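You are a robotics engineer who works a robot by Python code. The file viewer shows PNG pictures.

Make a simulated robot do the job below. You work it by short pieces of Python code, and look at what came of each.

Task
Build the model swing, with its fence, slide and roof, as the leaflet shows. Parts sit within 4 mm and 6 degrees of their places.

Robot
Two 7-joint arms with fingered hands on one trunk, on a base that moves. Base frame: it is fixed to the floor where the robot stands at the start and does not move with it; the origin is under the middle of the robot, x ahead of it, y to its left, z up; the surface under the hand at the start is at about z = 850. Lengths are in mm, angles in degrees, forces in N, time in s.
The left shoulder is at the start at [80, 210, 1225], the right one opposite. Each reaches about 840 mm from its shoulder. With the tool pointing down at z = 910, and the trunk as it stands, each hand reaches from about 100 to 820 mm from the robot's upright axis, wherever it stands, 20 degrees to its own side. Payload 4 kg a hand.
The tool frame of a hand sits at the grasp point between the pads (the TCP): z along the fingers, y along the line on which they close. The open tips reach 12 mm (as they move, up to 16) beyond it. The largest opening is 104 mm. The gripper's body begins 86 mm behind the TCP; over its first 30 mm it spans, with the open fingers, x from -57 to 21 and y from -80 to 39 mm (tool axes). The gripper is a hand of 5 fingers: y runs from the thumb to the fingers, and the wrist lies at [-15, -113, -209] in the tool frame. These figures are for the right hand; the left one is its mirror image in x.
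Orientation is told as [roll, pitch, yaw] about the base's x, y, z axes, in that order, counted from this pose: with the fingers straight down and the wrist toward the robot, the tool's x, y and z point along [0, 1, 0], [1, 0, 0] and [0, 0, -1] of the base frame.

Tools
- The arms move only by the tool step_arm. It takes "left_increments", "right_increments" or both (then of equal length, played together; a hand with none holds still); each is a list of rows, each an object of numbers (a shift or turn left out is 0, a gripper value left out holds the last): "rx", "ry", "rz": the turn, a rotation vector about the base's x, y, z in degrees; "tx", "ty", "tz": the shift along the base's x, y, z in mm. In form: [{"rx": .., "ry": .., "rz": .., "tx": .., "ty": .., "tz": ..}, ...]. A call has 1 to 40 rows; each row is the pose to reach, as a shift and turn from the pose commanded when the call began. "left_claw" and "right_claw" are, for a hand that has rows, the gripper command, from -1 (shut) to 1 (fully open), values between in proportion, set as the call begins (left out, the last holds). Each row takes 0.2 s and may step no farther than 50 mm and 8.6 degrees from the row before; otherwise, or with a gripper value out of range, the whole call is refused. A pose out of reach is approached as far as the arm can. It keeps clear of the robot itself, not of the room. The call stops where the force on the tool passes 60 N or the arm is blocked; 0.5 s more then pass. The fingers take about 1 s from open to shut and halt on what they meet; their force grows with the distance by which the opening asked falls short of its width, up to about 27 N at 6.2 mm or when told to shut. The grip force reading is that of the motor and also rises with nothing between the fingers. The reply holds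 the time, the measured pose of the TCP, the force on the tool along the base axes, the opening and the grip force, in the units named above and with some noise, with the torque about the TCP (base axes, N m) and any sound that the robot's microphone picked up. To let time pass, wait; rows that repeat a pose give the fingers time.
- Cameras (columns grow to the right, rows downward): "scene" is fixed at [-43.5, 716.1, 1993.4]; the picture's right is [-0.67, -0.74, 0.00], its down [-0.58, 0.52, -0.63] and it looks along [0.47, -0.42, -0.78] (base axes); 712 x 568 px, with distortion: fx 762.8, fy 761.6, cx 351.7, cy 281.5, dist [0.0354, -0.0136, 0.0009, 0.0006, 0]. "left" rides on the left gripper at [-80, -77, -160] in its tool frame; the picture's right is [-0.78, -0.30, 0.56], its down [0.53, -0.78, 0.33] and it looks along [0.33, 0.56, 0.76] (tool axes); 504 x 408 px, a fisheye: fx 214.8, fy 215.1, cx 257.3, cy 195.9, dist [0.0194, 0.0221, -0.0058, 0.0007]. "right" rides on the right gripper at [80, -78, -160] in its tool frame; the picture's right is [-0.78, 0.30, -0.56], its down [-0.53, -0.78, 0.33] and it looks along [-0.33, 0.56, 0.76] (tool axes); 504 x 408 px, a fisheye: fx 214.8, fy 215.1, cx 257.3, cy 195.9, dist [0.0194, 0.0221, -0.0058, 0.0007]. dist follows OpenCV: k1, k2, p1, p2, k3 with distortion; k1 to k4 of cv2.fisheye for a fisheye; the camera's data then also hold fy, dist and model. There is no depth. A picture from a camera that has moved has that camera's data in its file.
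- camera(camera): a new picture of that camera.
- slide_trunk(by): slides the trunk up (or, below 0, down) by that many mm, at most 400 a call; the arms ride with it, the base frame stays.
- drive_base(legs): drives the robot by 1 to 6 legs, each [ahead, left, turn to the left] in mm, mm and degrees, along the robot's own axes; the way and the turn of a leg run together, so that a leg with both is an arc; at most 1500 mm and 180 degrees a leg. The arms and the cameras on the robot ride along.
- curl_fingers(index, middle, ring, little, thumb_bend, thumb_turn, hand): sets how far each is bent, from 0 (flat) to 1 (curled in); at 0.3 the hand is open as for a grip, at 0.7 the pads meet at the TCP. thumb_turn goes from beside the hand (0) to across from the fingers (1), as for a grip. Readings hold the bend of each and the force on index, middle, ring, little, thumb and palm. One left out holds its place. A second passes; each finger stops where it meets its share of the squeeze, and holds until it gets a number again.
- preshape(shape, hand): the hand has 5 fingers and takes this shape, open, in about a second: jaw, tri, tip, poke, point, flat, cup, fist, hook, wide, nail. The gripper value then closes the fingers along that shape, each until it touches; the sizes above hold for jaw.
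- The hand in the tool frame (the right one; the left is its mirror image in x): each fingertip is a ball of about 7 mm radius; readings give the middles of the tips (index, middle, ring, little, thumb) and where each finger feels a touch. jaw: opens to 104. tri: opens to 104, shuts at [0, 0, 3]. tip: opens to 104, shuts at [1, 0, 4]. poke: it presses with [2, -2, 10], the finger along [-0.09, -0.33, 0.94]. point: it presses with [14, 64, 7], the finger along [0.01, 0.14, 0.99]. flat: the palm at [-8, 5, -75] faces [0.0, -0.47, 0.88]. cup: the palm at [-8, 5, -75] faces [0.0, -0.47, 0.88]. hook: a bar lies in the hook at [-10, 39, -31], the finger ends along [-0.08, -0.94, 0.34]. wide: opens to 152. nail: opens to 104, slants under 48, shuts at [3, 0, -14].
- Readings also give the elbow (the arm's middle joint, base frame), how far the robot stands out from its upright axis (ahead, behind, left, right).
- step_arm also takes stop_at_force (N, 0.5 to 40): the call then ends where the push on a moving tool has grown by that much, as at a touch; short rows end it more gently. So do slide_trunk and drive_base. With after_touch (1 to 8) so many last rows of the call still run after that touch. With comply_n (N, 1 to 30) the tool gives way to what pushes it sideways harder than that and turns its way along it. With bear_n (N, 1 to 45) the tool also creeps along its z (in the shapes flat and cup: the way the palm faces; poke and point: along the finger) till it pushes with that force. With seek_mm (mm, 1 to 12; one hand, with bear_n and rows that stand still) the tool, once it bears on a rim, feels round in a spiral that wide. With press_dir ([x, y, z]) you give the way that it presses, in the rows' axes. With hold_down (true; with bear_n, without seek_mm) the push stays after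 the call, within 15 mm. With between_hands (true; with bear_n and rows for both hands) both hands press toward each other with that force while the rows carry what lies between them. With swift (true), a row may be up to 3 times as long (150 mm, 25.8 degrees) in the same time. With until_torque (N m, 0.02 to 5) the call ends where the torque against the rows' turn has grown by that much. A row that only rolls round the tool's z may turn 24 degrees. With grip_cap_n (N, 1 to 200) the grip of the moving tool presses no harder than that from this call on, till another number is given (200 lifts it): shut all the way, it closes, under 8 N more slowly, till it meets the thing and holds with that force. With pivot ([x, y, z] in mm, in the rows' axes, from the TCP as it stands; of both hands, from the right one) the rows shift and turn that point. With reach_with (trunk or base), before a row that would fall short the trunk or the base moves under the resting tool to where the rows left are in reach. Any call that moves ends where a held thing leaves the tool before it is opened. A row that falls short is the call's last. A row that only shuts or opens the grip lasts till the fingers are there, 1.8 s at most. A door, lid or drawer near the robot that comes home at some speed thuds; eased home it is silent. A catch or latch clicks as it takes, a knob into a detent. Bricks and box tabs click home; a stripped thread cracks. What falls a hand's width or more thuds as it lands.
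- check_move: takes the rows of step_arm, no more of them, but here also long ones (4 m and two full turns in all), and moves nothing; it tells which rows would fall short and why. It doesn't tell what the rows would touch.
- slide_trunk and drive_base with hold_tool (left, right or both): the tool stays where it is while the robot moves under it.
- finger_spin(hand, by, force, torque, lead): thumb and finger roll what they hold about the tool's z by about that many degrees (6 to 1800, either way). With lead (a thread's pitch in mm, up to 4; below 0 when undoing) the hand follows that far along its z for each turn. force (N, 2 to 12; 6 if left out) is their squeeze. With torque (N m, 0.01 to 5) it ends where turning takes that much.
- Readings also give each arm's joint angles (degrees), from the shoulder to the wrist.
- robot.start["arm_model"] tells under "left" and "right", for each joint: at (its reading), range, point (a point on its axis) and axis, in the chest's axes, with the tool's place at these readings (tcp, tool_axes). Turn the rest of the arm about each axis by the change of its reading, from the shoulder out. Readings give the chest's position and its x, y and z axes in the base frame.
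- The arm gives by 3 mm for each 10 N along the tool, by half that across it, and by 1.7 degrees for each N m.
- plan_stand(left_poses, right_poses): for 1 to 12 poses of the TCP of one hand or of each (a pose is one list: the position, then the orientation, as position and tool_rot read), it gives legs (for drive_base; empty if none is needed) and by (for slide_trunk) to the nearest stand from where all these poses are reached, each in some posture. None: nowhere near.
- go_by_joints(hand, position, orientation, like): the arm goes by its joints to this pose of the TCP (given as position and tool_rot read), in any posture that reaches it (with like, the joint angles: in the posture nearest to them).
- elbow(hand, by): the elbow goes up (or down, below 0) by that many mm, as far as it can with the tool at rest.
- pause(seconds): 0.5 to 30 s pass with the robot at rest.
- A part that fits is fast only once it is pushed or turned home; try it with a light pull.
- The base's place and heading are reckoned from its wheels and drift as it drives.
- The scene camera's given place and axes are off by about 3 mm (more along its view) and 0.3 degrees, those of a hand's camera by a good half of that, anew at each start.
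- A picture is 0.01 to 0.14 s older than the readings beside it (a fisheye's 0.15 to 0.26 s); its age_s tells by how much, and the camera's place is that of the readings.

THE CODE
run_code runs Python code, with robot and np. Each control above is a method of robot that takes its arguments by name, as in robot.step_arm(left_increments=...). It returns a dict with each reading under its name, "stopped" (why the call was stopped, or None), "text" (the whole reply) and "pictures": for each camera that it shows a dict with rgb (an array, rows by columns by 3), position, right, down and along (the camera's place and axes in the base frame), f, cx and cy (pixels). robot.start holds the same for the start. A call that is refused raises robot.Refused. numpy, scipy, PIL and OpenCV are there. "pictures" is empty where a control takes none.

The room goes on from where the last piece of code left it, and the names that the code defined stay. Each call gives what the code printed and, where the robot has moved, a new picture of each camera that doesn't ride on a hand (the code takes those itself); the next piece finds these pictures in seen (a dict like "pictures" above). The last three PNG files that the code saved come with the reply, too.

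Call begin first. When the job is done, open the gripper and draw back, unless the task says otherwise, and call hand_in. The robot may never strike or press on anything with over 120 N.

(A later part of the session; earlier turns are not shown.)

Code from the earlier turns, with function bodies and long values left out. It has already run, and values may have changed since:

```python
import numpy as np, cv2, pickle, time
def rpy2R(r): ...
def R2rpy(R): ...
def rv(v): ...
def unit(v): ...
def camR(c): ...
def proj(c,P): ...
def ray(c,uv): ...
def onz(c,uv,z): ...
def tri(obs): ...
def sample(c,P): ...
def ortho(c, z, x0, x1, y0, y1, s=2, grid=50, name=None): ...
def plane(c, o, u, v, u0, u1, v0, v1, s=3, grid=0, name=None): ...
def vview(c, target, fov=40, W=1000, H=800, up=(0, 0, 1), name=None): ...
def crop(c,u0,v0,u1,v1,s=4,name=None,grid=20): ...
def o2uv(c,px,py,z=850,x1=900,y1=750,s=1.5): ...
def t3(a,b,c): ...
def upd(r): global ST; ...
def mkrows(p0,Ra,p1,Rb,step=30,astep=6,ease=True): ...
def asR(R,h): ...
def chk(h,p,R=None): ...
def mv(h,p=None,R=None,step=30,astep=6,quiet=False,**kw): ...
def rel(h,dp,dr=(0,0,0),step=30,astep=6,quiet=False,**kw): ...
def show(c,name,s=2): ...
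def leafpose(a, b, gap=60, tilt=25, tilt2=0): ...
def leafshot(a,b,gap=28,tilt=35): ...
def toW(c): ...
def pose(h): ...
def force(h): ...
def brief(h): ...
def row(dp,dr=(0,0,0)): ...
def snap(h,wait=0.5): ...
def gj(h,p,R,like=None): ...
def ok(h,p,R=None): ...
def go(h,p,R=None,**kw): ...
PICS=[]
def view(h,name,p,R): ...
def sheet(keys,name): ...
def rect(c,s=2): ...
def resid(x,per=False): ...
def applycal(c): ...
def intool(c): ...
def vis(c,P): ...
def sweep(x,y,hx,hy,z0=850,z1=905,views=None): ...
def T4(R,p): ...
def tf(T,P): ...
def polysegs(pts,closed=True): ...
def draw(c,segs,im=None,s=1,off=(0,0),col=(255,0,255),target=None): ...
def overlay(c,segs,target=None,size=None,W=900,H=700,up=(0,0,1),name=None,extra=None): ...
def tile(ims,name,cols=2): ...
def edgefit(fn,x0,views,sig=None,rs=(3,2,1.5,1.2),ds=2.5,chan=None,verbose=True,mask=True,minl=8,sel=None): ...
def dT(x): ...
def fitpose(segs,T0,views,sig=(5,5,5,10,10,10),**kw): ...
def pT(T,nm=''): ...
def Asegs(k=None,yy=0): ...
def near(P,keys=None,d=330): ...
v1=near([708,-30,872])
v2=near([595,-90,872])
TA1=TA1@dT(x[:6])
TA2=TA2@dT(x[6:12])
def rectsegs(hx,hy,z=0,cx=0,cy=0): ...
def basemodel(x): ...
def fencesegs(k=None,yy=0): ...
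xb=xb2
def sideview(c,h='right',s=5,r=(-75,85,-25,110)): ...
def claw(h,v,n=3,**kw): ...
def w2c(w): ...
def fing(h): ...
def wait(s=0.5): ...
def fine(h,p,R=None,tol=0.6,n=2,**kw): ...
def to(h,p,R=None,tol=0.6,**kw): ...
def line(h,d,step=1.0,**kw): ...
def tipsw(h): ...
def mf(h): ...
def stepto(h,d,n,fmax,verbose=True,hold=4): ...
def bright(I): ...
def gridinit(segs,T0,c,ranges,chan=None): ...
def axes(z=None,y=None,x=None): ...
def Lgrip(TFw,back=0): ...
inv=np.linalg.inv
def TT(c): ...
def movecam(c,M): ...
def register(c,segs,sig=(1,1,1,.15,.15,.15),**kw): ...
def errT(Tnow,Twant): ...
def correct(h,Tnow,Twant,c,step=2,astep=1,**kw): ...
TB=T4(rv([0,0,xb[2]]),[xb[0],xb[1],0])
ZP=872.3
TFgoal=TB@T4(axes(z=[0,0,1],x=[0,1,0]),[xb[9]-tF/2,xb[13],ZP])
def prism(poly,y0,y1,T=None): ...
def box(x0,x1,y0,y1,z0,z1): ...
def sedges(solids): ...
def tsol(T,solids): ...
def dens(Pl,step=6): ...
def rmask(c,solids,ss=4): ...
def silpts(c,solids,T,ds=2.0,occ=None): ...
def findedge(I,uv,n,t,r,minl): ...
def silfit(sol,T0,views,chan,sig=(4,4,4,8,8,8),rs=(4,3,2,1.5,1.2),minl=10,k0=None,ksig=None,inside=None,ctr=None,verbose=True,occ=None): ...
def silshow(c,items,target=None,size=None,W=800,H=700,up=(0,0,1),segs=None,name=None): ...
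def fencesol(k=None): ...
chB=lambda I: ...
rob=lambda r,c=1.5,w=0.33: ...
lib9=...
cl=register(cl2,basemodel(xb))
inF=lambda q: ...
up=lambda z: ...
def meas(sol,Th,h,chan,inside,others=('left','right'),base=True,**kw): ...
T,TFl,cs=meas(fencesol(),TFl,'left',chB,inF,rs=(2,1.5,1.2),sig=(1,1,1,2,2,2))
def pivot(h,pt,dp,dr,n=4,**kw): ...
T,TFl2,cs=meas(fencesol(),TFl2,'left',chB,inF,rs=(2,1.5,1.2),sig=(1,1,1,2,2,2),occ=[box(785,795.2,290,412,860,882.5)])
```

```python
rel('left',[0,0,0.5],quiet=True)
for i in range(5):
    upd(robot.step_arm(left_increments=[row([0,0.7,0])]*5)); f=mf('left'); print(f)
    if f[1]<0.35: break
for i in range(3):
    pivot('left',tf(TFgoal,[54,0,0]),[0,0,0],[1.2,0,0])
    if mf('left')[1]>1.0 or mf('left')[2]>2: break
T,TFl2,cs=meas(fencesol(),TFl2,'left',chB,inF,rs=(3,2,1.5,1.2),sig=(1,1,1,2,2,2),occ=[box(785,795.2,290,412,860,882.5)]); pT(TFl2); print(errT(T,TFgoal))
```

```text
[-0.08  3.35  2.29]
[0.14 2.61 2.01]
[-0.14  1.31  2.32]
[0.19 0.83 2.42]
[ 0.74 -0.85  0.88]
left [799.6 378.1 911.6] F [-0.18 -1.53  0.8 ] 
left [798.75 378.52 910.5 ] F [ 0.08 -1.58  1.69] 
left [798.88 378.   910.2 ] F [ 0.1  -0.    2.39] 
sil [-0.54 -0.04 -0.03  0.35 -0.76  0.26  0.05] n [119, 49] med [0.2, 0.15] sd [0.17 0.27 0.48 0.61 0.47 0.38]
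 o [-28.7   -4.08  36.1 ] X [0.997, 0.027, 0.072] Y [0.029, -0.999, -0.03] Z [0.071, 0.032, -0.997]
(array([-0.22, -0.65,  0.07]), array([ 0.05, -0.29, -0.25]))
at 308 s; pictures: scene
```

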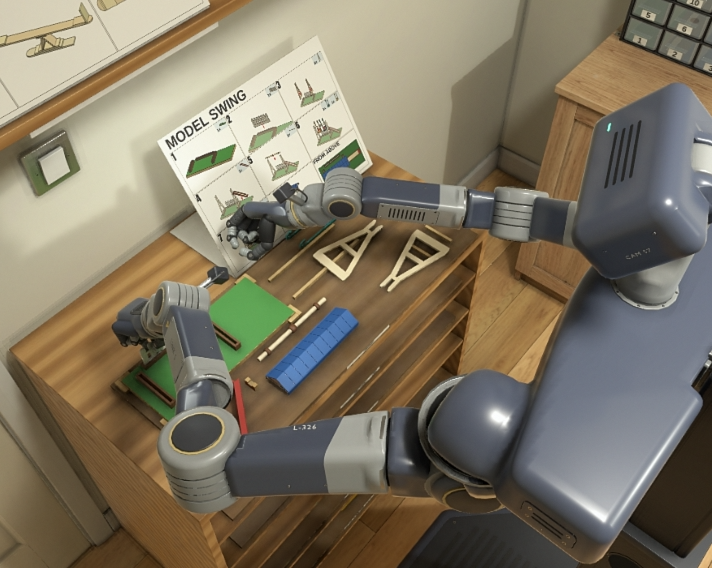

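```python
claw('left',w2c(24),5); line('left',[0,0,45],4)
wait(0.6); cs={k:register(snap(k,0),basemodel(xb),verbose=False) for k in('left','right')}
T=silfit(fencesol(),TFgoal,list(cs.values()),chB,inside=inF,rs=(2,1.5,1.2),occ=[box(785,795.2,290,412,860,882.5)]); print(errT(T,TFgoal))
tile([silshow(c,[(fencesol(),T)],size=170) for c in cs.values()],'a.png')
```

```text
left t 313.2 p [800.2 377.8 953.3] rot [ 4.  -1.6  2.3] F [-0.3 -0.2 -0.3] w 23.6 g 0.2 stop None
sil [ 0.64 -0.14 -0.01 -0.19 -0.08  0.04  0.07] n [134, 78] med [0.19, 0.13] sd [0.17 0.2  0.48 0.68 0.39 0.25]
(array([-0.25, -0.69,  0.02]), array([-0.09,  0.19, -0.04]))
at 314 s; pictures: scene, a.png
```

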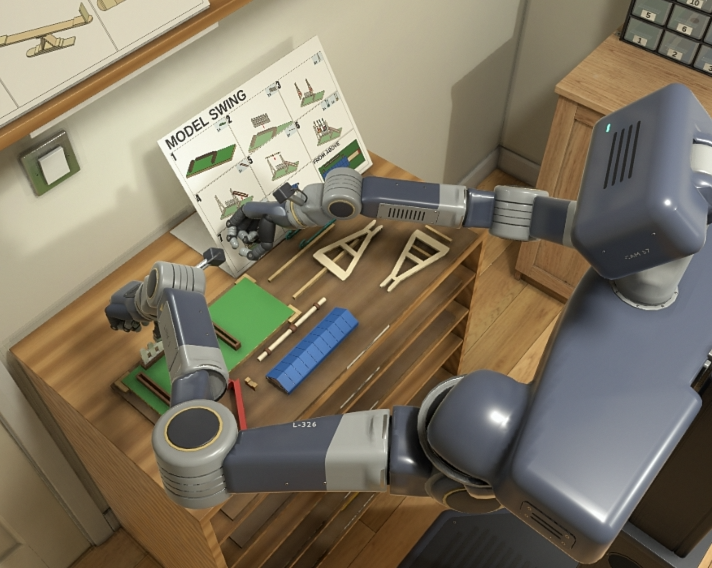

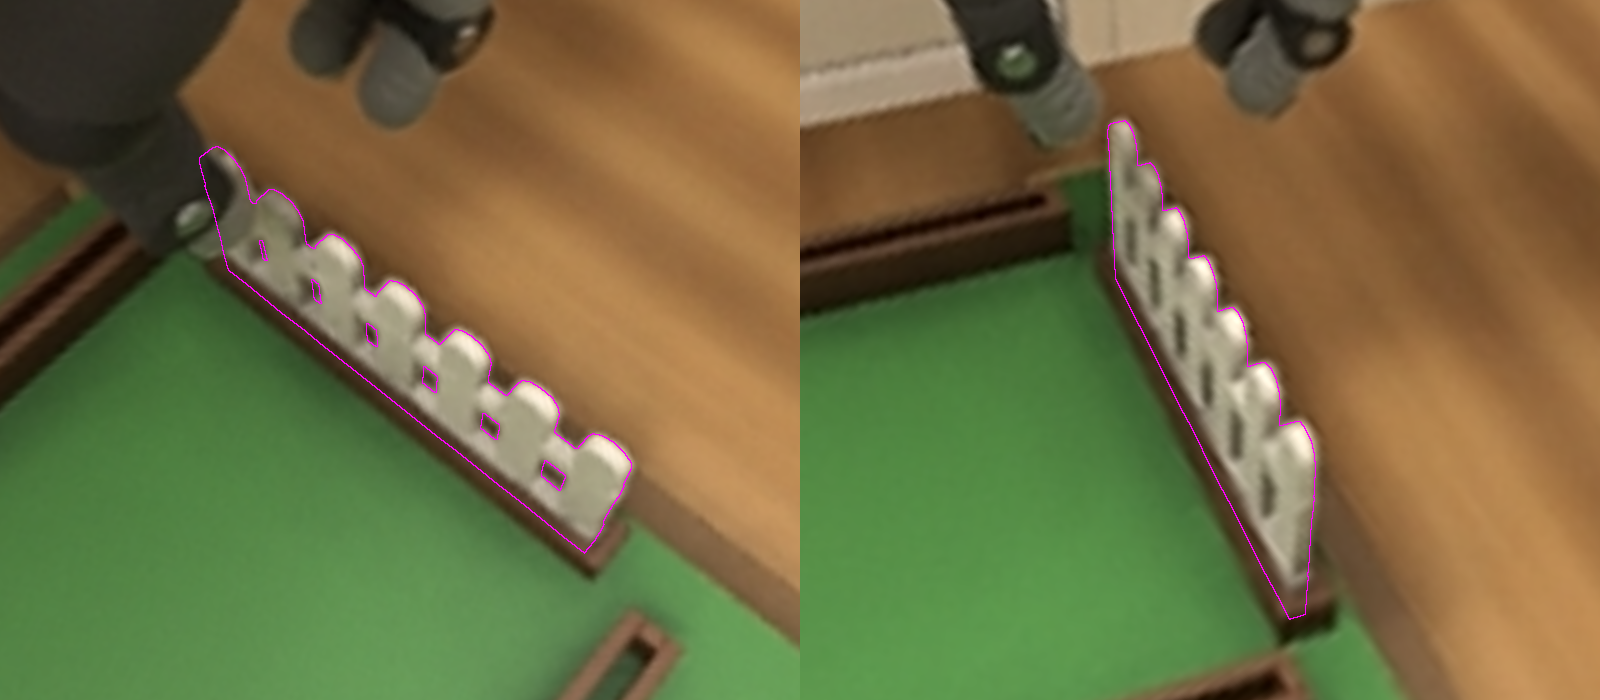

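```python
tA=4.4
def Asol(k=None):
    t=tA if k is None else k[0]
    S=[prism([(-39,0),(39,0),(40,1.5),(40,18),(-40,18),(-40,1.5)],-t,0),box(-20,20,-t,0,58,68),box(-12,12,-t,0,120,128)]
    for g in(-1,1):
        S.append(prism([(g*40,18),(g*12,120),(g*2,120),(g*30,18)],-t,0))
        S.append(prism([(g*12,128),(g*12,153.5),(g*10,156),(g*7.5,156),(g*4.3,148),(g*4.3,128)],-t,0))
    return S
mv('right',[720,60,1030],[30,0,0],step=20); 
go('right',[600,-250,1060],[0,0,30])
go('left',[720,330,1030],[0,0,0])
upd(robot.preshape(shape='nail',hand='left')); claw('left',w2c(36),4); fing('left')
RA=axes(z=-TA1[:3,1],x=-TA1[:3,2]); pA=tf(TA1,[0,0,126]); print(pA,R2rpy(RA))
print(chk('left',pA+[0,0,60],RA)); print(chk('left',pA+[0,0,-10],RA))
```

```text
right t 316.1 p [ 719.5   59.5 1032.6] rot [30.1  0.2  0. ] F [-0.4  0.2 -0.6] w 8.5 g 0.0 stop None
right t 319.9 p [ 600.  -251.3 1057.1] rot [ 0.2  0.  29.9] F [-0.5  0.3 -0.1] w 8.5 g 0.1 stop None
left t 321.8 p [ 720.3  331.9 1029.6] rot [-0.3  0.1  0. ] F [ 0.1  0.2 -0.7] w 23.6 g 0.0 stop None
w 36.3 g 0.1 tips [[-1.3, 24.4, -14.0], [9.2, -3.9, -47.2], [24.6, -6.6, -55.2], [36.6, -8.3, -62.0], [-1.0, -25.3, -16.1]] ff [0.1, 0.1, 0.1, 0.0, 0.0, 0.0]
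[707.69 -92.16 872.72] [ -0.24 -10.93   0.57]
every row is in reach
left fingertips at the last pose, as now bent (base frame): [[735.0, 8.0, 952.0], [699.0, 14.0, 979.0], [692.0, 29.0, 986.0], [688.0, 39.0, 993.0], [686.0, 2.0, 945.0]]
every row is in reach
left fingertips at the last pose, as now bent (base frame): [[735.0, 8.0, 882.0], [699.0, 14.0, 909.0], [692.0, 29.0, 916.0], [688.0, 39.0, 923.0], [686.0, 2.0, 875.0]]
at 325 s; pictures: scene
```

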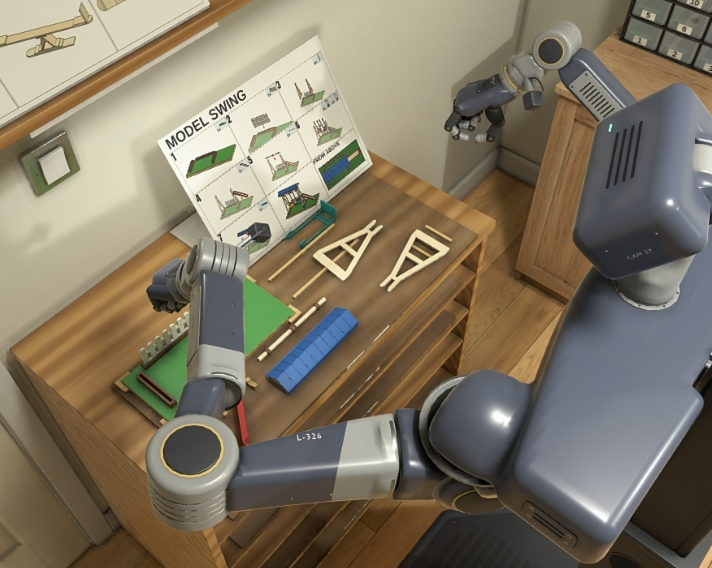

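```python
chA=lambda I: I[...,1]*.5+I[...,2]*.5
inA=lambda q:(q[...,1]>120)&(q[...,2]>85)
go('left',pA+[0,0,110],RA)
cl=to('left',pA+TA1[:3,1]*15,RA)
T=fitpose(Asegs(),TA1,[cl]+v1,mask=False,rs=(2,1.5,1.2)); pT(T); pT(TA1)
T=fitpose(Asegs(),TA1,[cl],mask=False,rs=(2,1.5,1.2),sig=(1,.3,1,.2,1,.5)); pT(T)
overlay(cl,tf(TA1,Asegs()),size=220,name='a.png')
T2=fitpose(Asegs(),TA2,v2+[cl],mask=True,rs=(2,1.5,1.2)); pT(T2); pT(TA2)
```

```text
left t 328.7 p [706.1 -92.5 982.4] rot [ -0.2 -10.8   0.5] F [-0.4 -0.6 -0.5] w 36.3 g 0.1 stop None
left at [705.52 -93.38 887.03] [ -0.49 -11.1    1.03] err [-0.68  1.25  0.42]
fit [-0.04  0.04  0.01  0.03  0.01  0.45] n [81, 280, 224, 280, 270, 280, 215, 147, 280, 280] med px [0.32, 0.1, 0.07, 0.06, 0.16, 0.17, 0.23, 0.14, 0.17, 0.14]
 o [706.49  33.82 872.24] X [0.98, 0.01, 0.197] Y [-0.197, 0.002, 0.98] Z [0.009, -1.0, 0.004]
 o [706.54  33.83 872.21] X [0.982, 0.01, 0.19] Y [-0.19, 0.002, 0.982] Z [0.009, -1.0, 0.004]
fit [ 0.18 -0.18  1.32  0.01 -0.5   0.12] n [136] med px [0.09]
 o [706.76  32.51 872.07] X [0.981, 0.001, 0.192] Y [-0.192, 0.002, 0.981] Z [0.001, -1.0, 0.002]
fit [-0.05 -0.04 -0.12 -0.24 -0.01  0.4 ] n [280, 202, 276, 205, 276, 165] med px [0.12, 0.08, 0.14, 0.19, 0.14, 0.6]
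 o [ 595.95 -157.17  875.1 ] X [-1.0, -0.004, 0.003] Y [0.003, 0.056, 0.998] Z [-0.004, 0.998, -0.056]
 o [ 595.9  -157.06  875.13] X [-1.0, -0.004, -0.004] Y [-0.004, 0.06, 0.998] Z [-0.004, 0.998, -0.06]
at 334 s; pictures: scene, a.png
```

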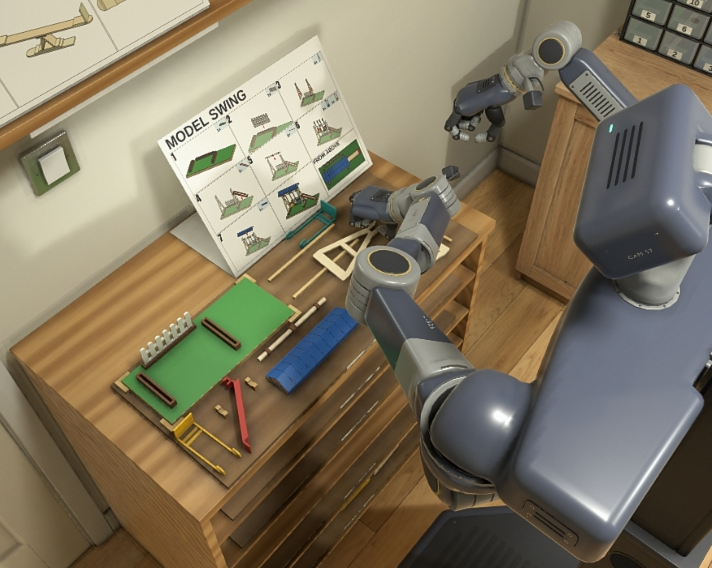

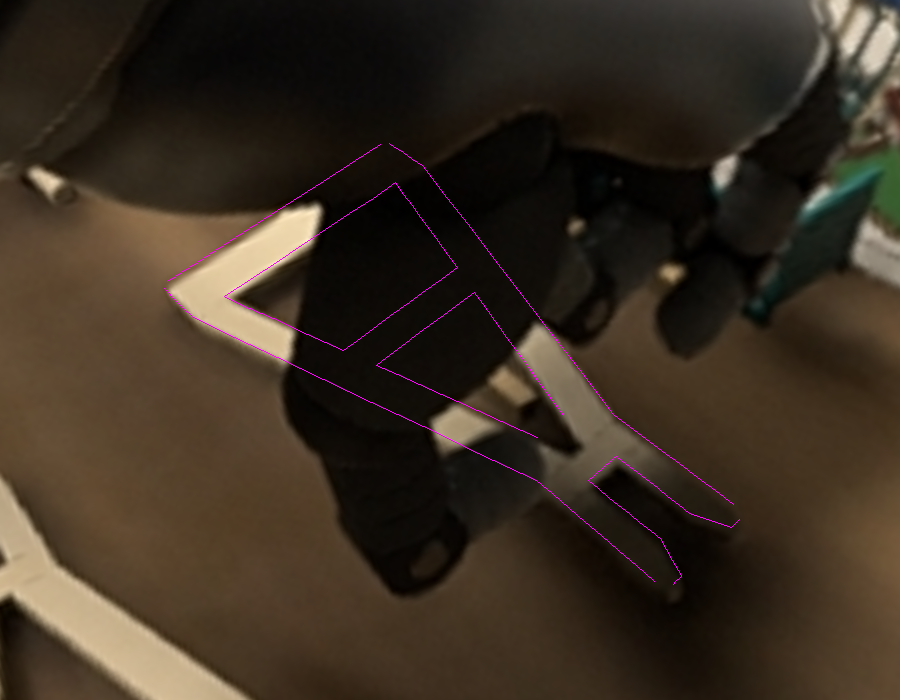

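```python
pg=tf(T,[0.5,-11.5,126])-RA@np.array([-1,0,0]); print(pg)
rel('left',pg-cl['TP'],step=2,stop_at_force=2.5)
c=snap('left',0.6); print(c['TP'],pg-c['TP']); print(tf(inv(T),tipsw('left'))[[0,4]]); fing('left')
overlay(c,tf(T,Asegs()),size=160,target=pA,name='a.png')
```

```text
[709.51 -92.52 861.15]
left t 337.0 p [708.1 -92.2 860.4] rot [ -0.5 -11.1   0.9] F [0.8 0.2 0.5] w 36.3 g 0.1 stop None
[708.87 -91.96 861.08] [ 0.64 -0.55  0.07]
[[ 23.39   2.26 125.38]
 [-26.31   4.31 125.88]]
w 36.3 g 0.1 tips [[-1.3, 24.4, -14.0], [9.2, -3.9, -47.2], [24.6, -6.6, -55.2], [36.6, -8.3, -62.0], [-1.0, -25.3, -16.1]] ff [0.1, 0.0, 0.1, 0.0, 0.1, 0.1]
at 338 s; pictures: scene, a.png
```

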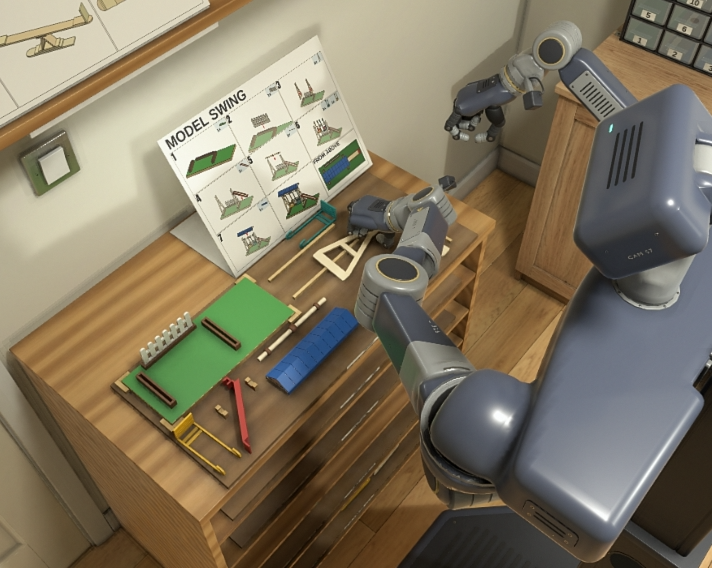

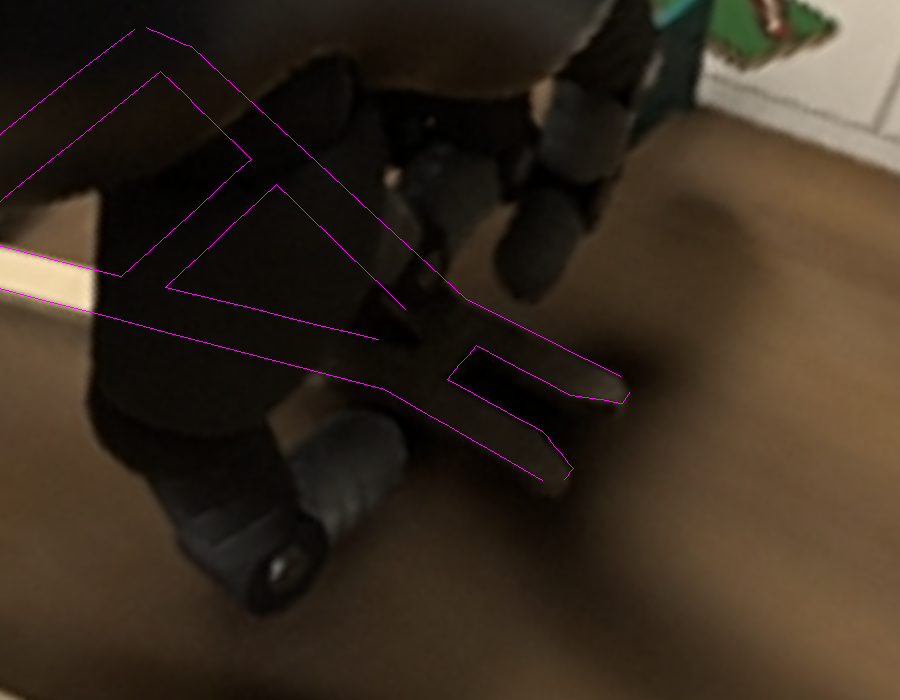

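```python
rel('left',[0.8,0,0],quiet=True)
claw('left',-1,6,grip_cap_n=7); brief('left'); fing('left')
line('left',TA1[:3,1]*20,1.0); fing('left')
cl=snap('left'); cr=snap('right',0); sc=snap('scene',0)
Tn=T4(np.eye(3),TA1[:3,1]*20)@T
tile([silshow(c,[(Asol(),Tn)],size=260) for c in (cl,cr,sc)],'a.png')
```

```text
left t 340.3 p [708.2 -92.1 860.7] rot [ -0.5 -11.1   1. ] F [ 0.5 -0.1 -0.4] w 17.8 g 7.0 stop None
w 17.8 g 7.0 tips [[-3.1, 16.9, -12.5], [9.8, -3.2, -57.4], [24.8, -5.4, -64.2], [36.0, -5.6, -69.7], [-3.2, -18.7, -14.7]] ff [7.9, 0.0, 0.1, 0.0, 7.8, 0.0]
left t 344.7 p [704.1 -91.3 881.1] rot [ -0.2 -11.3   1.1] F [ 0.4  0.1 -0.9] w 17.9 g 6.8 stop None
w 17.9 g 6.8 tips [[-3.1, 16.9, -12.5], [9.8, -3.2, -57.4], [24.3, -4.3, -65.0], [38.0, -6.0, -71.0], [-1.1, -17.7, -14.8]] ff [8.1, 0.1, 0.1, 0.0, 8.1, 0.1]
at 345 s; pictures: scene, a.png
```

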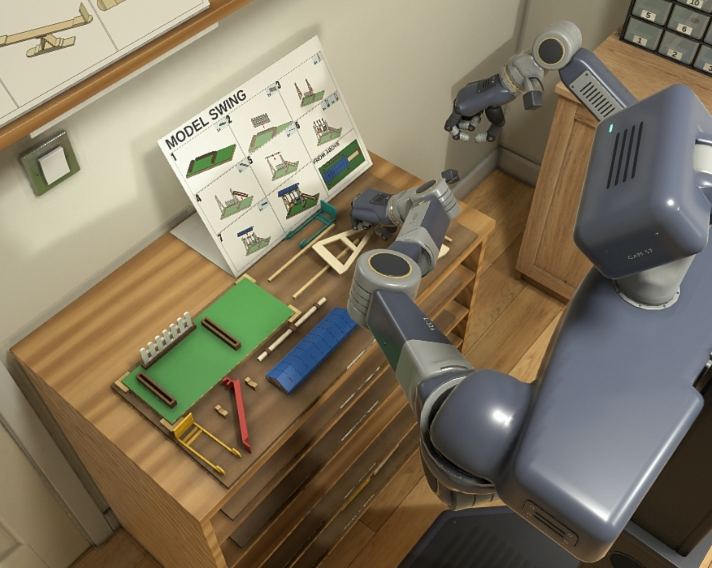

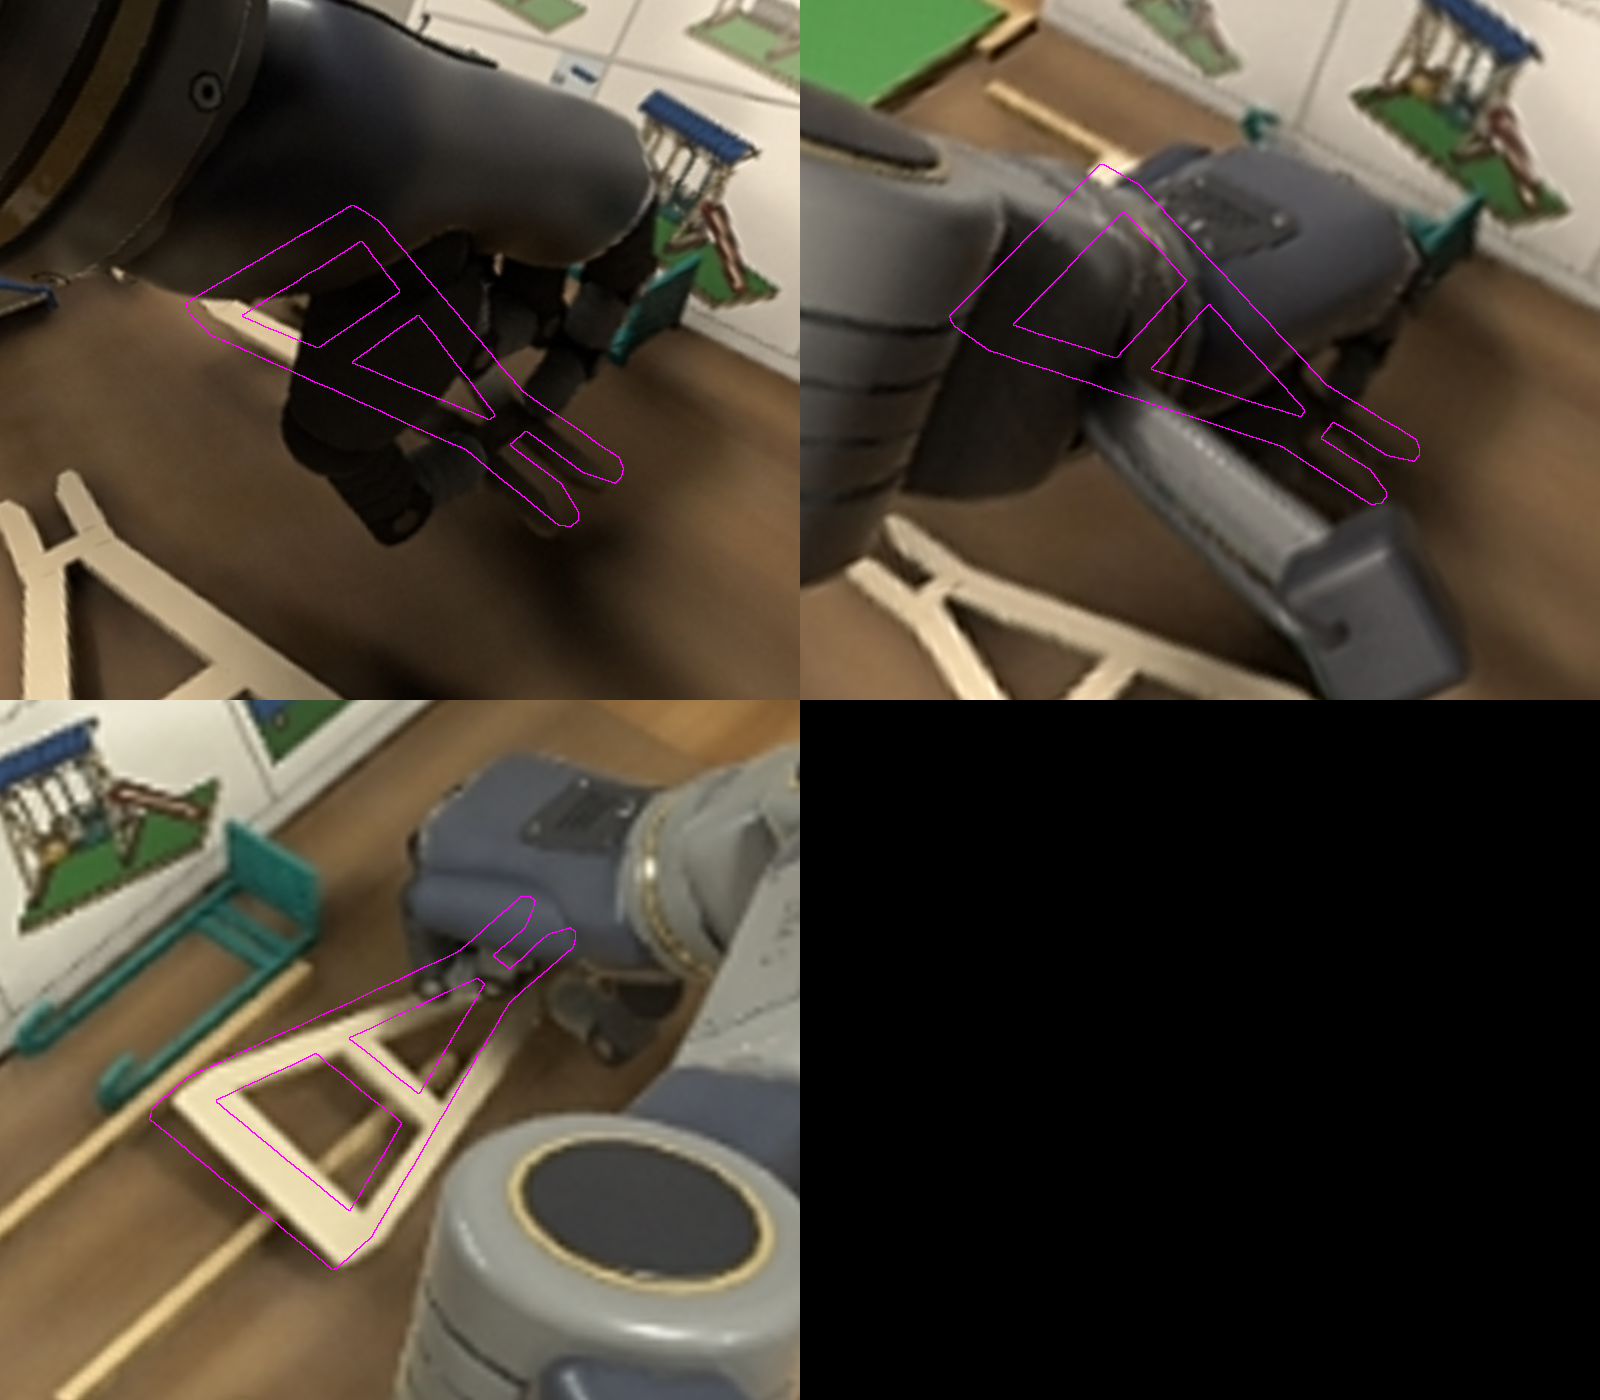

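```python
TAl=inv(T4(RA,pg))@T; pT(TAl)
line('left',[0,0,60],4)
RL=rpy2R([-90,0,0.6])
go('left',[700,100,1050],RL,step=12,astep=4); fing('left')
print(chk('right',[700,-130,1000],[60,0,0]))
go('right',[720,-110,990],[60,0,0])
wait(0.6); cl=snap('left',0); cr=snap('right',0)
Tn=TT(cl)@TAl
tile([silshow(c,[(Asol(),Tn)],size=240) for c in (cl,cr)],'a.png')
```

```text
o [125.     0.58 -11.52] X [-0.009, 1.0, -0.002] Y [-0.0, -0.002, -1.0] Z [-1.0, -0.009, 0.0]
left t 348.6 p [704.5 -90.7 942.4] rot [ -0.1 -11.3   1.1] F [0.4 0.6 0.7] w 17.4 g 6.8 stop None
left t 354.3 p [ 701.9  100.9 1048.9] rot [-90.4  -0.1   0.4] F [-0.7 -0.2 -0.2] w 17.4 g 6.9 stop None
w 17.4 g 6.9 tips [[-3.1, 16.9, -12.5], [9.8, -3.2, -57.4], [24.3, -4.3, -65.0], [38.0, -6.0, -71.0], [-1.6, -18.1, -15.2]] ff [7.8, 0.0, 0.0, 0.1, 7.7, 0.0]
every row is in reach
right fingertips at the last pose, as now bent (base frame): [[724.0, -37.0, 1011.0], [714.0, -75.0, 1017.0], [713.0, -90.0, 1007.0], [714.0, -102.0, 1001.0], [701.0, -43.0, 1010.0]]
right t 357.3 p [ 720.9 -107.1  991.6] rot [59.7  0.   0. ] F [ 0.8 -0.8  0.9] w 8.5 g 0.0 stop None
at 358 s; pictures: scene, a.png
```

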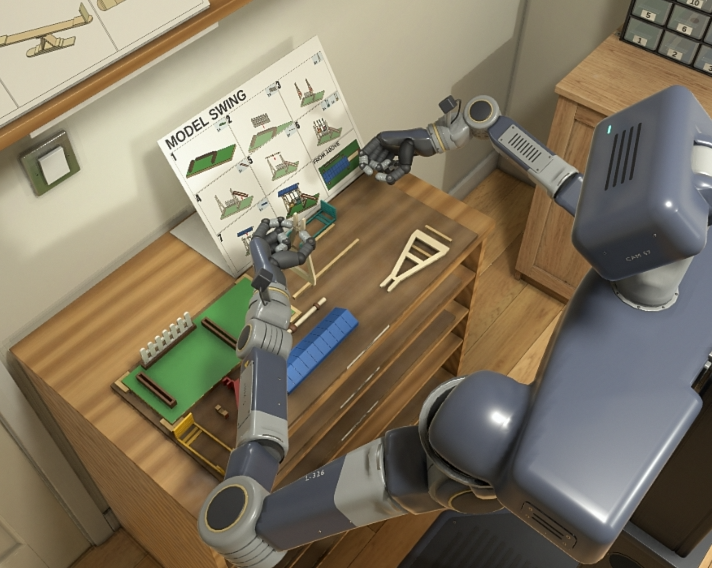

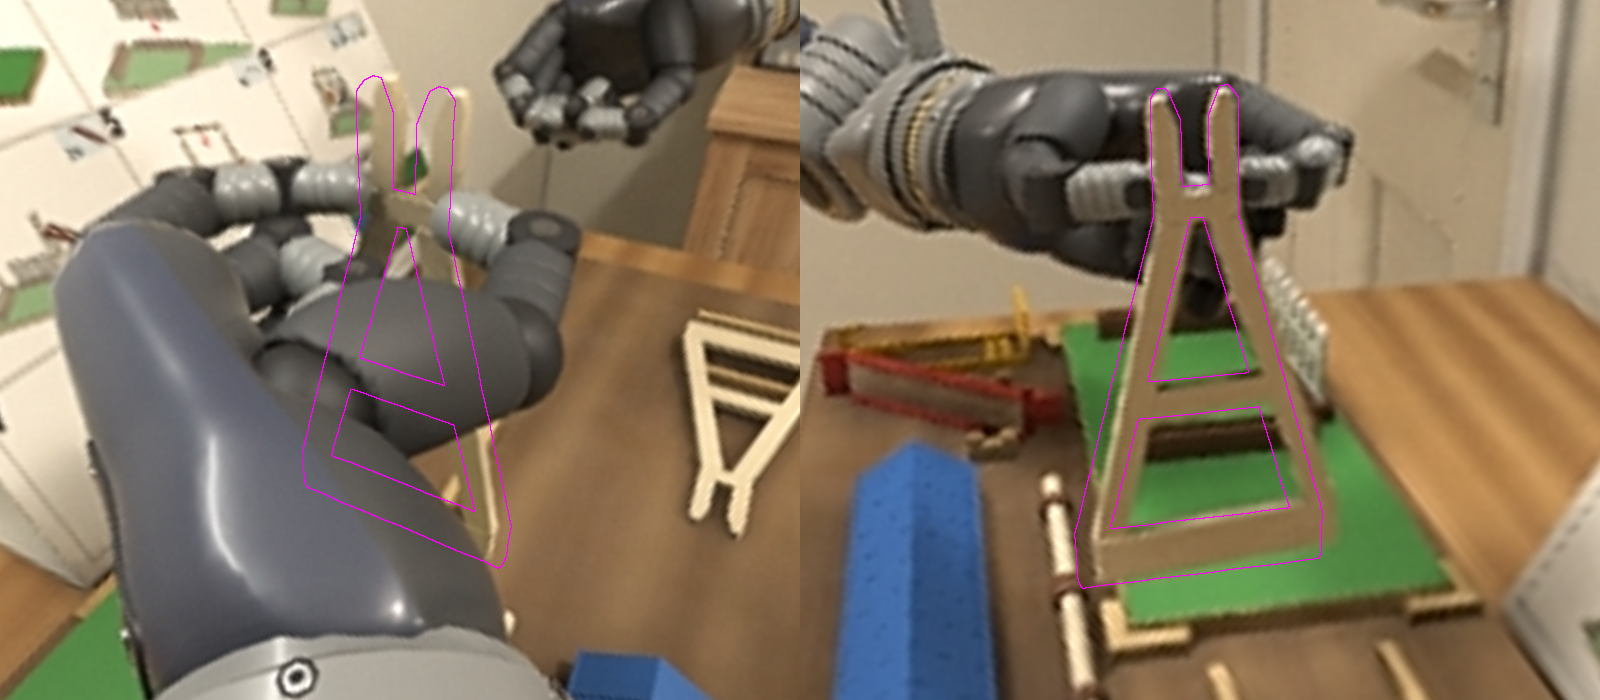

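```python
lib9=lib9.replace("""        Qs=Q+sh*t[:,None]; prof=prof+map_coordinates(I,[Qs[...,1],Qs[...,0]],order=1,mode='nearest')/3
    g=prof[:,:-4]-prof[:,4:]; oo""","""        Qs=Q+sh*t[:,None]
        if I.ndim==2: prof=prof+map_coordinates(I,[Qs[...,1],Qs[...,0]],order=1,mode='nearest')/3
        else: prof=prof+np.stack([map_coordinates(I[...,k],[Qs[...,1],Qs[...,0]],order=1,mode='nearest') for k in range(I.shape[2])],-1)/3
    g=prof[:,:-4]-prof[:,4:]
    if I.ndim==3: g=np.linalg.norm(g,axis=-1)
    oo""")
exec(lib9)
chC=lambda I: np.stack([I[...,0]-I[...,1],(I[...,0]+I[...,1])/2-I[...,2],I.mean(-1)*0.5],-1)*1.5
inA=lambda q:(q[...,0]>95)&(q[...,0]>q[...,1])&(q[...,0]-q[...,2]>18)
T=silfit(Asol(),Tn,[cl,cr],chC,inside=inA,rs=(6,5,4,3,2,1.5,1.2),sig=(3,3,3,6,6,6),ctr=np.array([0,-2,126.]),minl=8); TAl=inv(TT(cl))@T; pT(TAl); pT(T)
tile([silshow(c,[(Asol(),T)],size=240) for c in (cl,cr)],'a.png')
TA1goal=TB@T4(axes(z=[0,0,1],x=[1,0,0]),[0,75.2+tA/2,ZP]); pT(TA1goal)
Tt=up(35)@TA1goal@inv(TAl); print(Tt[:3,3],R2rpy(Tt[:3,:3]))
print(chk('left',Tt[:3,3],Tt[:3,:3])); print(chk('left',Tt[:3,3]-[0,0,35],Tt[:3,:3]))
```

```text
sil [-0.51 -3.79 -0.56  3.66 -3.33  0.22  0.13] n [104, 464] med [0.25, 0.16] sd [0.1  0.32 0.21 0.24 0.1  0.67]
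 o [124.9    7.35 -15.79] X [-0.067, 0.998, -0.004] Y [-0.064, -0.008, -0.998] Z [-0.996, -0.067, 0.064]
 o [708.68 114.88 923.96] X [0.998, 0.012, 0.069] Y [-0.016, 0.998, 0.056] Z [-0.068, -0.057, 0.996]
 o [744.51 428.31 872.3 ] X [1.0, 0.011, 0.0] Y [-0.011, 1.0, 0.0] Z [0.0, 0.0, 1.0]
[ 745.56  420.59 1033.17] [-93.69   3.82   0.13]
every row is in reach
left fingertips at the last pose, as now bent (base frame): [[693.0, 534.0, 1035.0], [667.0, 575.0, 1021.0], [664.0, 582.0, 1005.0], [660.0, 586.0, 993.0], [659.0, 531.0, 1036.0]]
every row is in reach
left fingertips at the last pose, as now bent (base frame): [[693.0, 534.0, 1000.0], [667.0, 575.0, 986.0], [664.0, 582.0, 970.0], [660.0, 586.0, 958.0], [659.0, 531.0, 1001.0]]
at 358 s; pictures: scene, a.png
```

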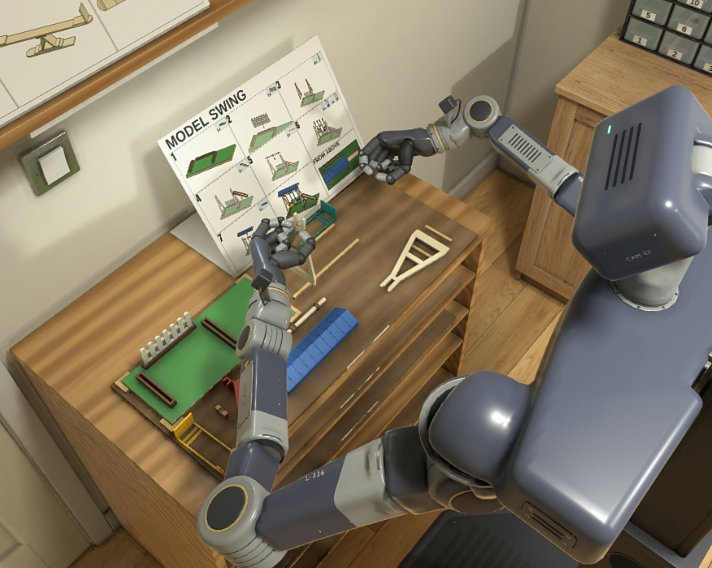

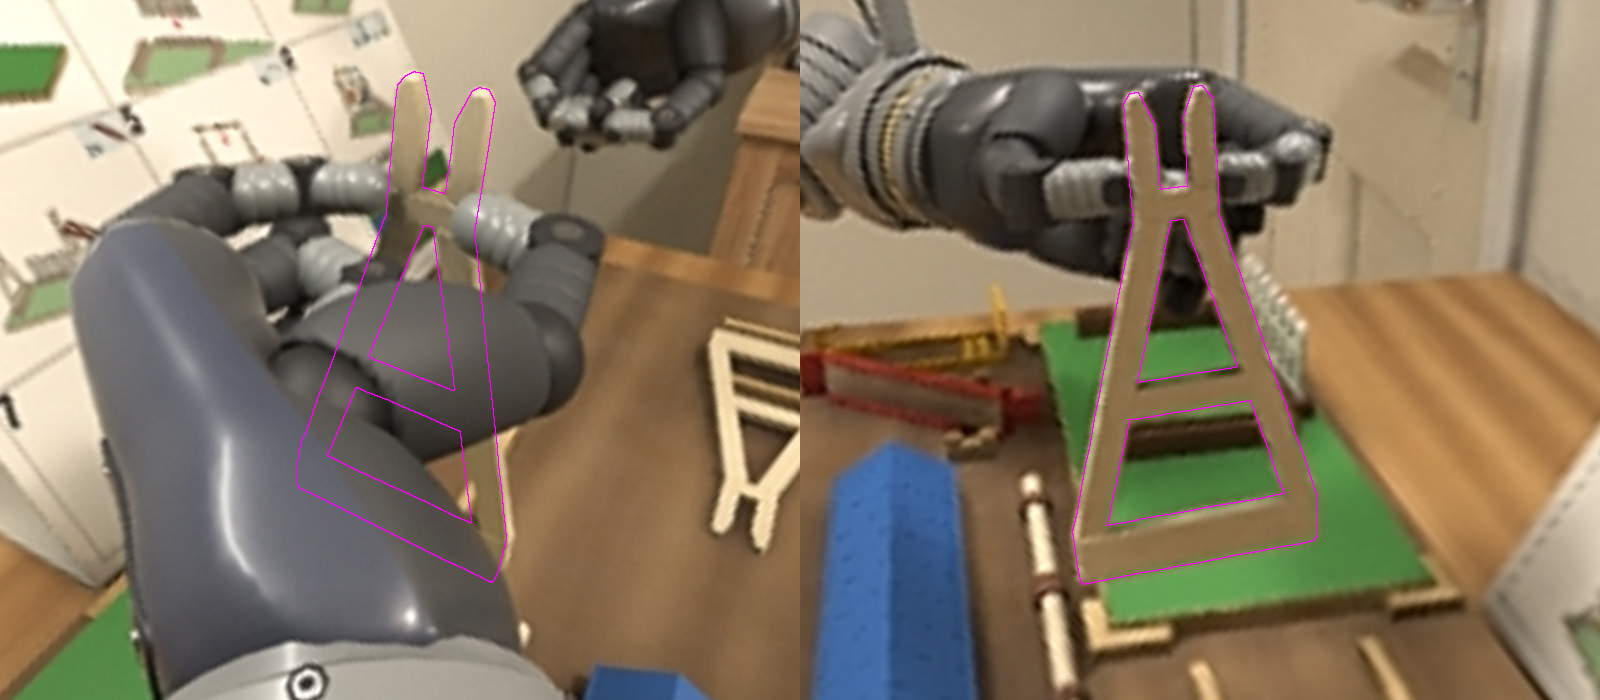

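```python
go('left',Tt[:3,3]+[0,0,15],Tt[:3,:3],step=12,astep=3,quiet=True)
Tt=up(19)@TA1goal@inv(TAl)
cl=to('left',Tt[:3,3],Tt[:3,:3],step=4,stop_at_force=3); fing('left')
OB1=([770,270,960],rpy2R([45,0,0])); OB2=([700,315,945],rpy2R([0,-45,0]))
go('right',[720,120,1000],OB1[1],quiet=True); go('right',*OB1,step=20); c1=snap('right',0.7)
go('right',*OB2,step=20); c2=snap('right',0.7); cl=snap('left',0)
cs=[register(c,basemodel(xb)) for c in (c1,c2)]
T=silfit(Asol(),TT(cl)@TAl,cs+[cl],chC,inside=inA,rs=(4,3,2,1.5,1.2),sig=(2,2,2,3,3,3),ctr=np.array([0,-2,0.]),minl=8); pT(T); print(errT(T,TA1goal))
tile([silshow(c,[(Asol(),T)],size=230,segs=basemodel(xb)) for c in cs]+[silshow(c,[(Asol(),T)],size=110,target=[745,426,890]) for c in cs],'a.png')
```

```text
left at [ 745.91  420.41 1017.  ] [-93.72   3.98   0.21] err [-0.35  0.18  0.17]
w 17.2 g 7.3 tips [[-3.1, 16.9, -12.5], [9.8, -3.2, -57.4], [24.3, -4.3, -65.0], [38.0, -6.0, -71.0], [-1.4, -18.1, -14.4]] ff [7.9, 0.1, 0.0, 0.0, 7.9, 0.0]
right t 373.5 p [769.6 270.6 957.5] rot [45.   0.2  0.2] F [ 0.6 -0.5  0.4] w 8.5 g 0.0 stop None
right t 377.0 p [698.5 315.6 946.6] rot [ -0.5 -45.3   0.4] F [ 0.8 -0.5 -0.6] w 8.5 g 0.0 stop None
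fit [ 0.53  0.77 -0.02 -0.   -0.03 -0.06] n [544] med px [0.15]
fit [-0.99 -0.31  0.09  0.05 -0.01 -0.06] n [504] med px [0.15]
sil [-3.06  6.37 -1.38  2.5   1.1   1.45 -0.04] n [354, 199, 49] med [0.18, 0.14, 0.43] sd [0.17 0.15 0.2  0.11 0.1  0.22]
 o [741.31 436.45 889.89] X [0.999, 0.038, -0.022] Y [-0.037, 0.998, 0.043] Z [0.024, -0.042, 0.999]
(array([  3.21,  -8.14, -17.59]), array([-2.45, -1.34, -1.51]))
at 378 s; pictures: scene, a.png
```

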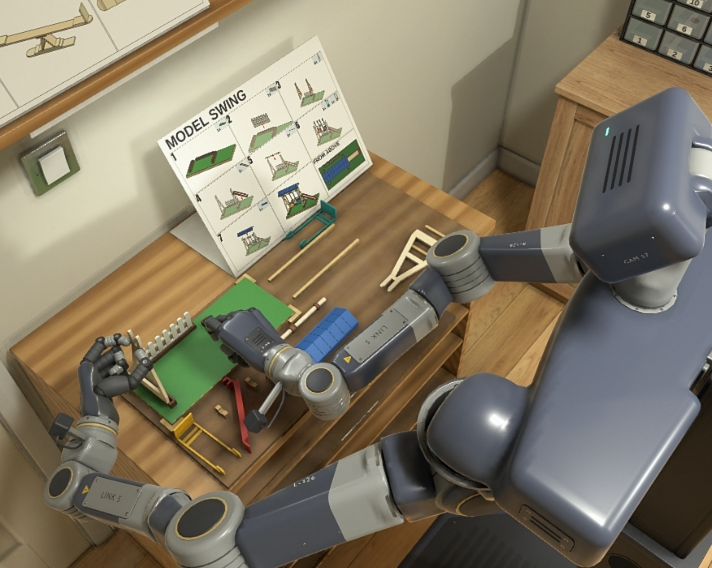

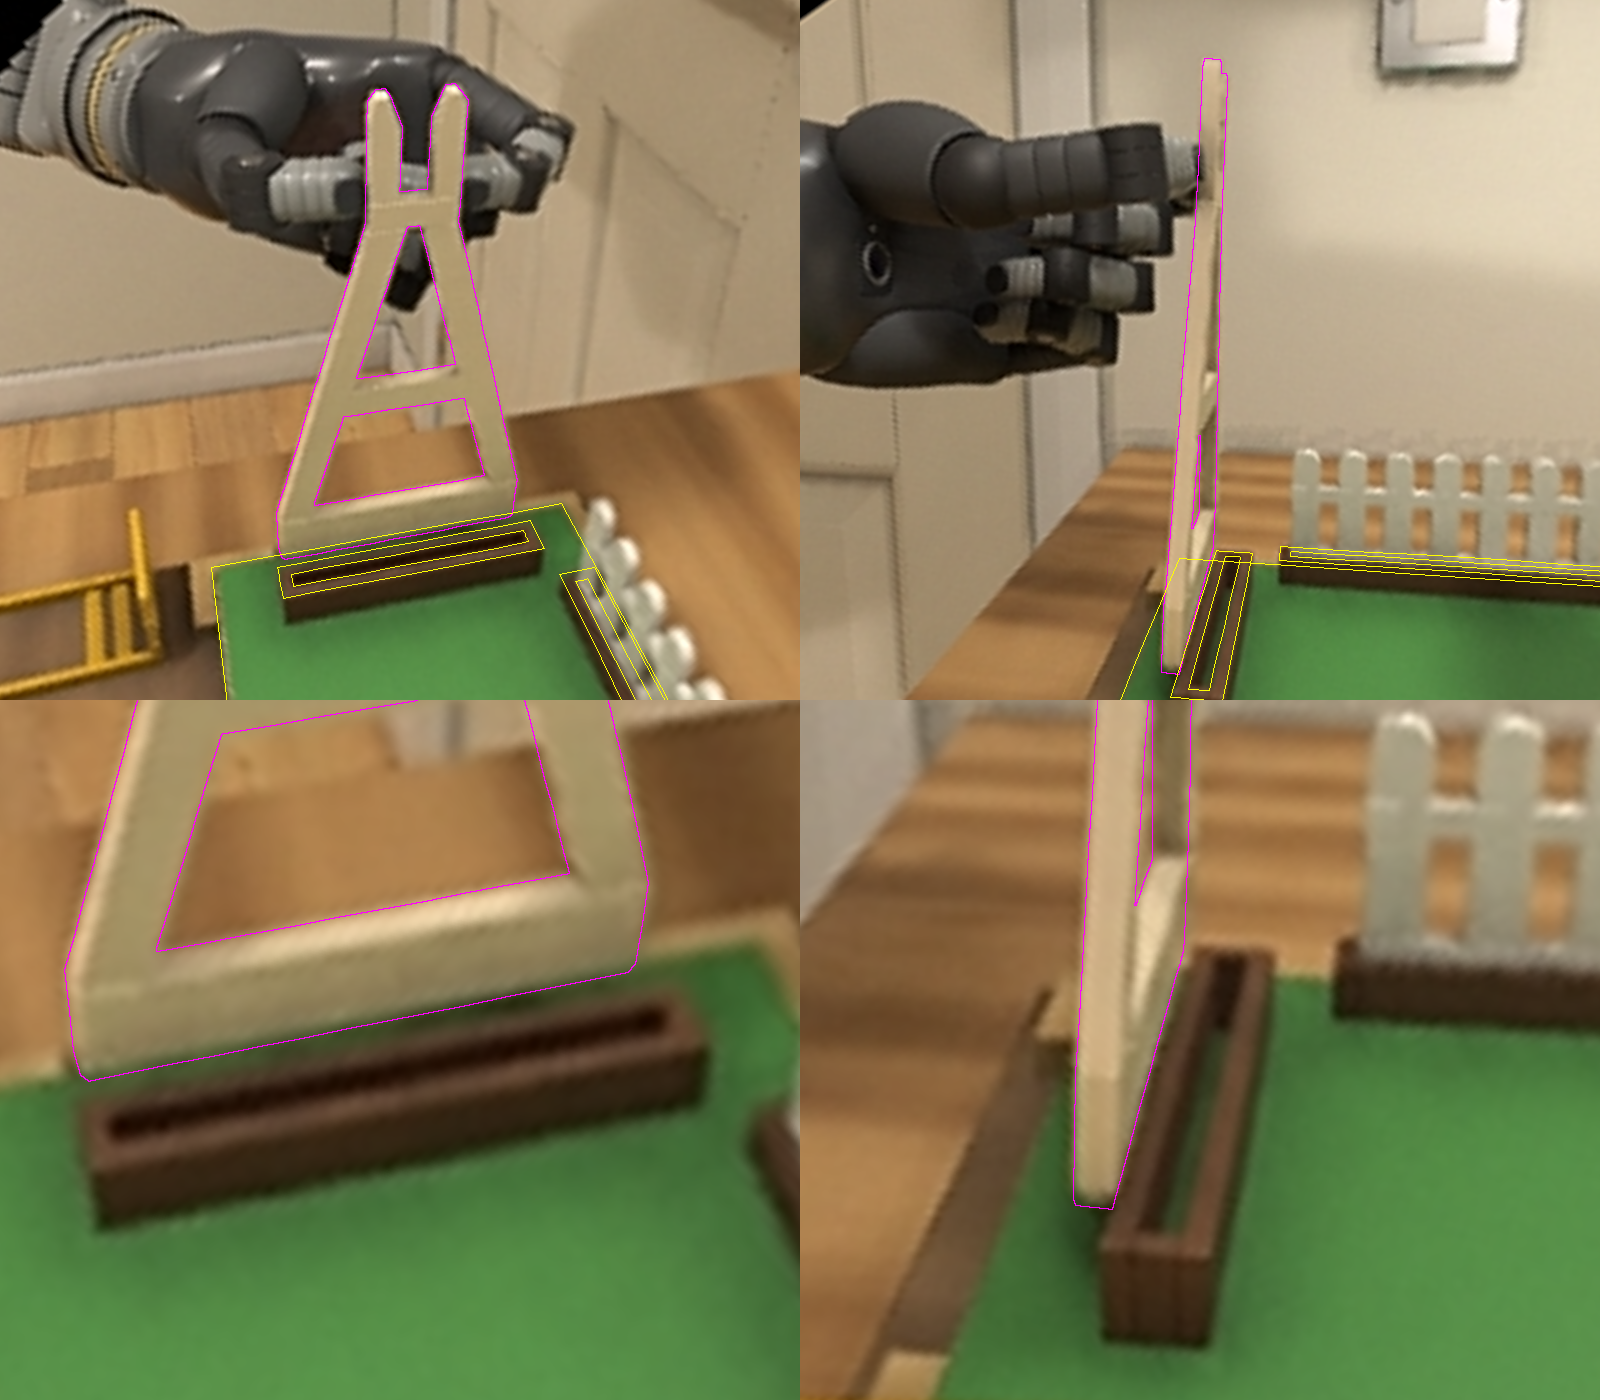

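```python
TAl_old=TAl; TAl=inv(TT(cl))@T; pT(TAl)
Ls=[c for c in PICS if c['name']=='left' and c['t']>344]; print([c['t'] for c in Ls])
tile([silshow(intool(c),[(Asol(),TAl_old),(Asol(),TAl)],up=(-1,0,0),size=80,target=np.array([-10,0,-7]),W=500,H=500) for c in Ls],'a.png',3)
```

```text
o [125.99   4.28 -22.22] X [-0.05, 0.998, -0.031] Y [-0.106, -0.036, -0.994] Z [-0.993, -0.046, 0.107]
[345.2, 357.9, 367.1, 368.1, 377.7]
at 378 s; pictures: a.png
```

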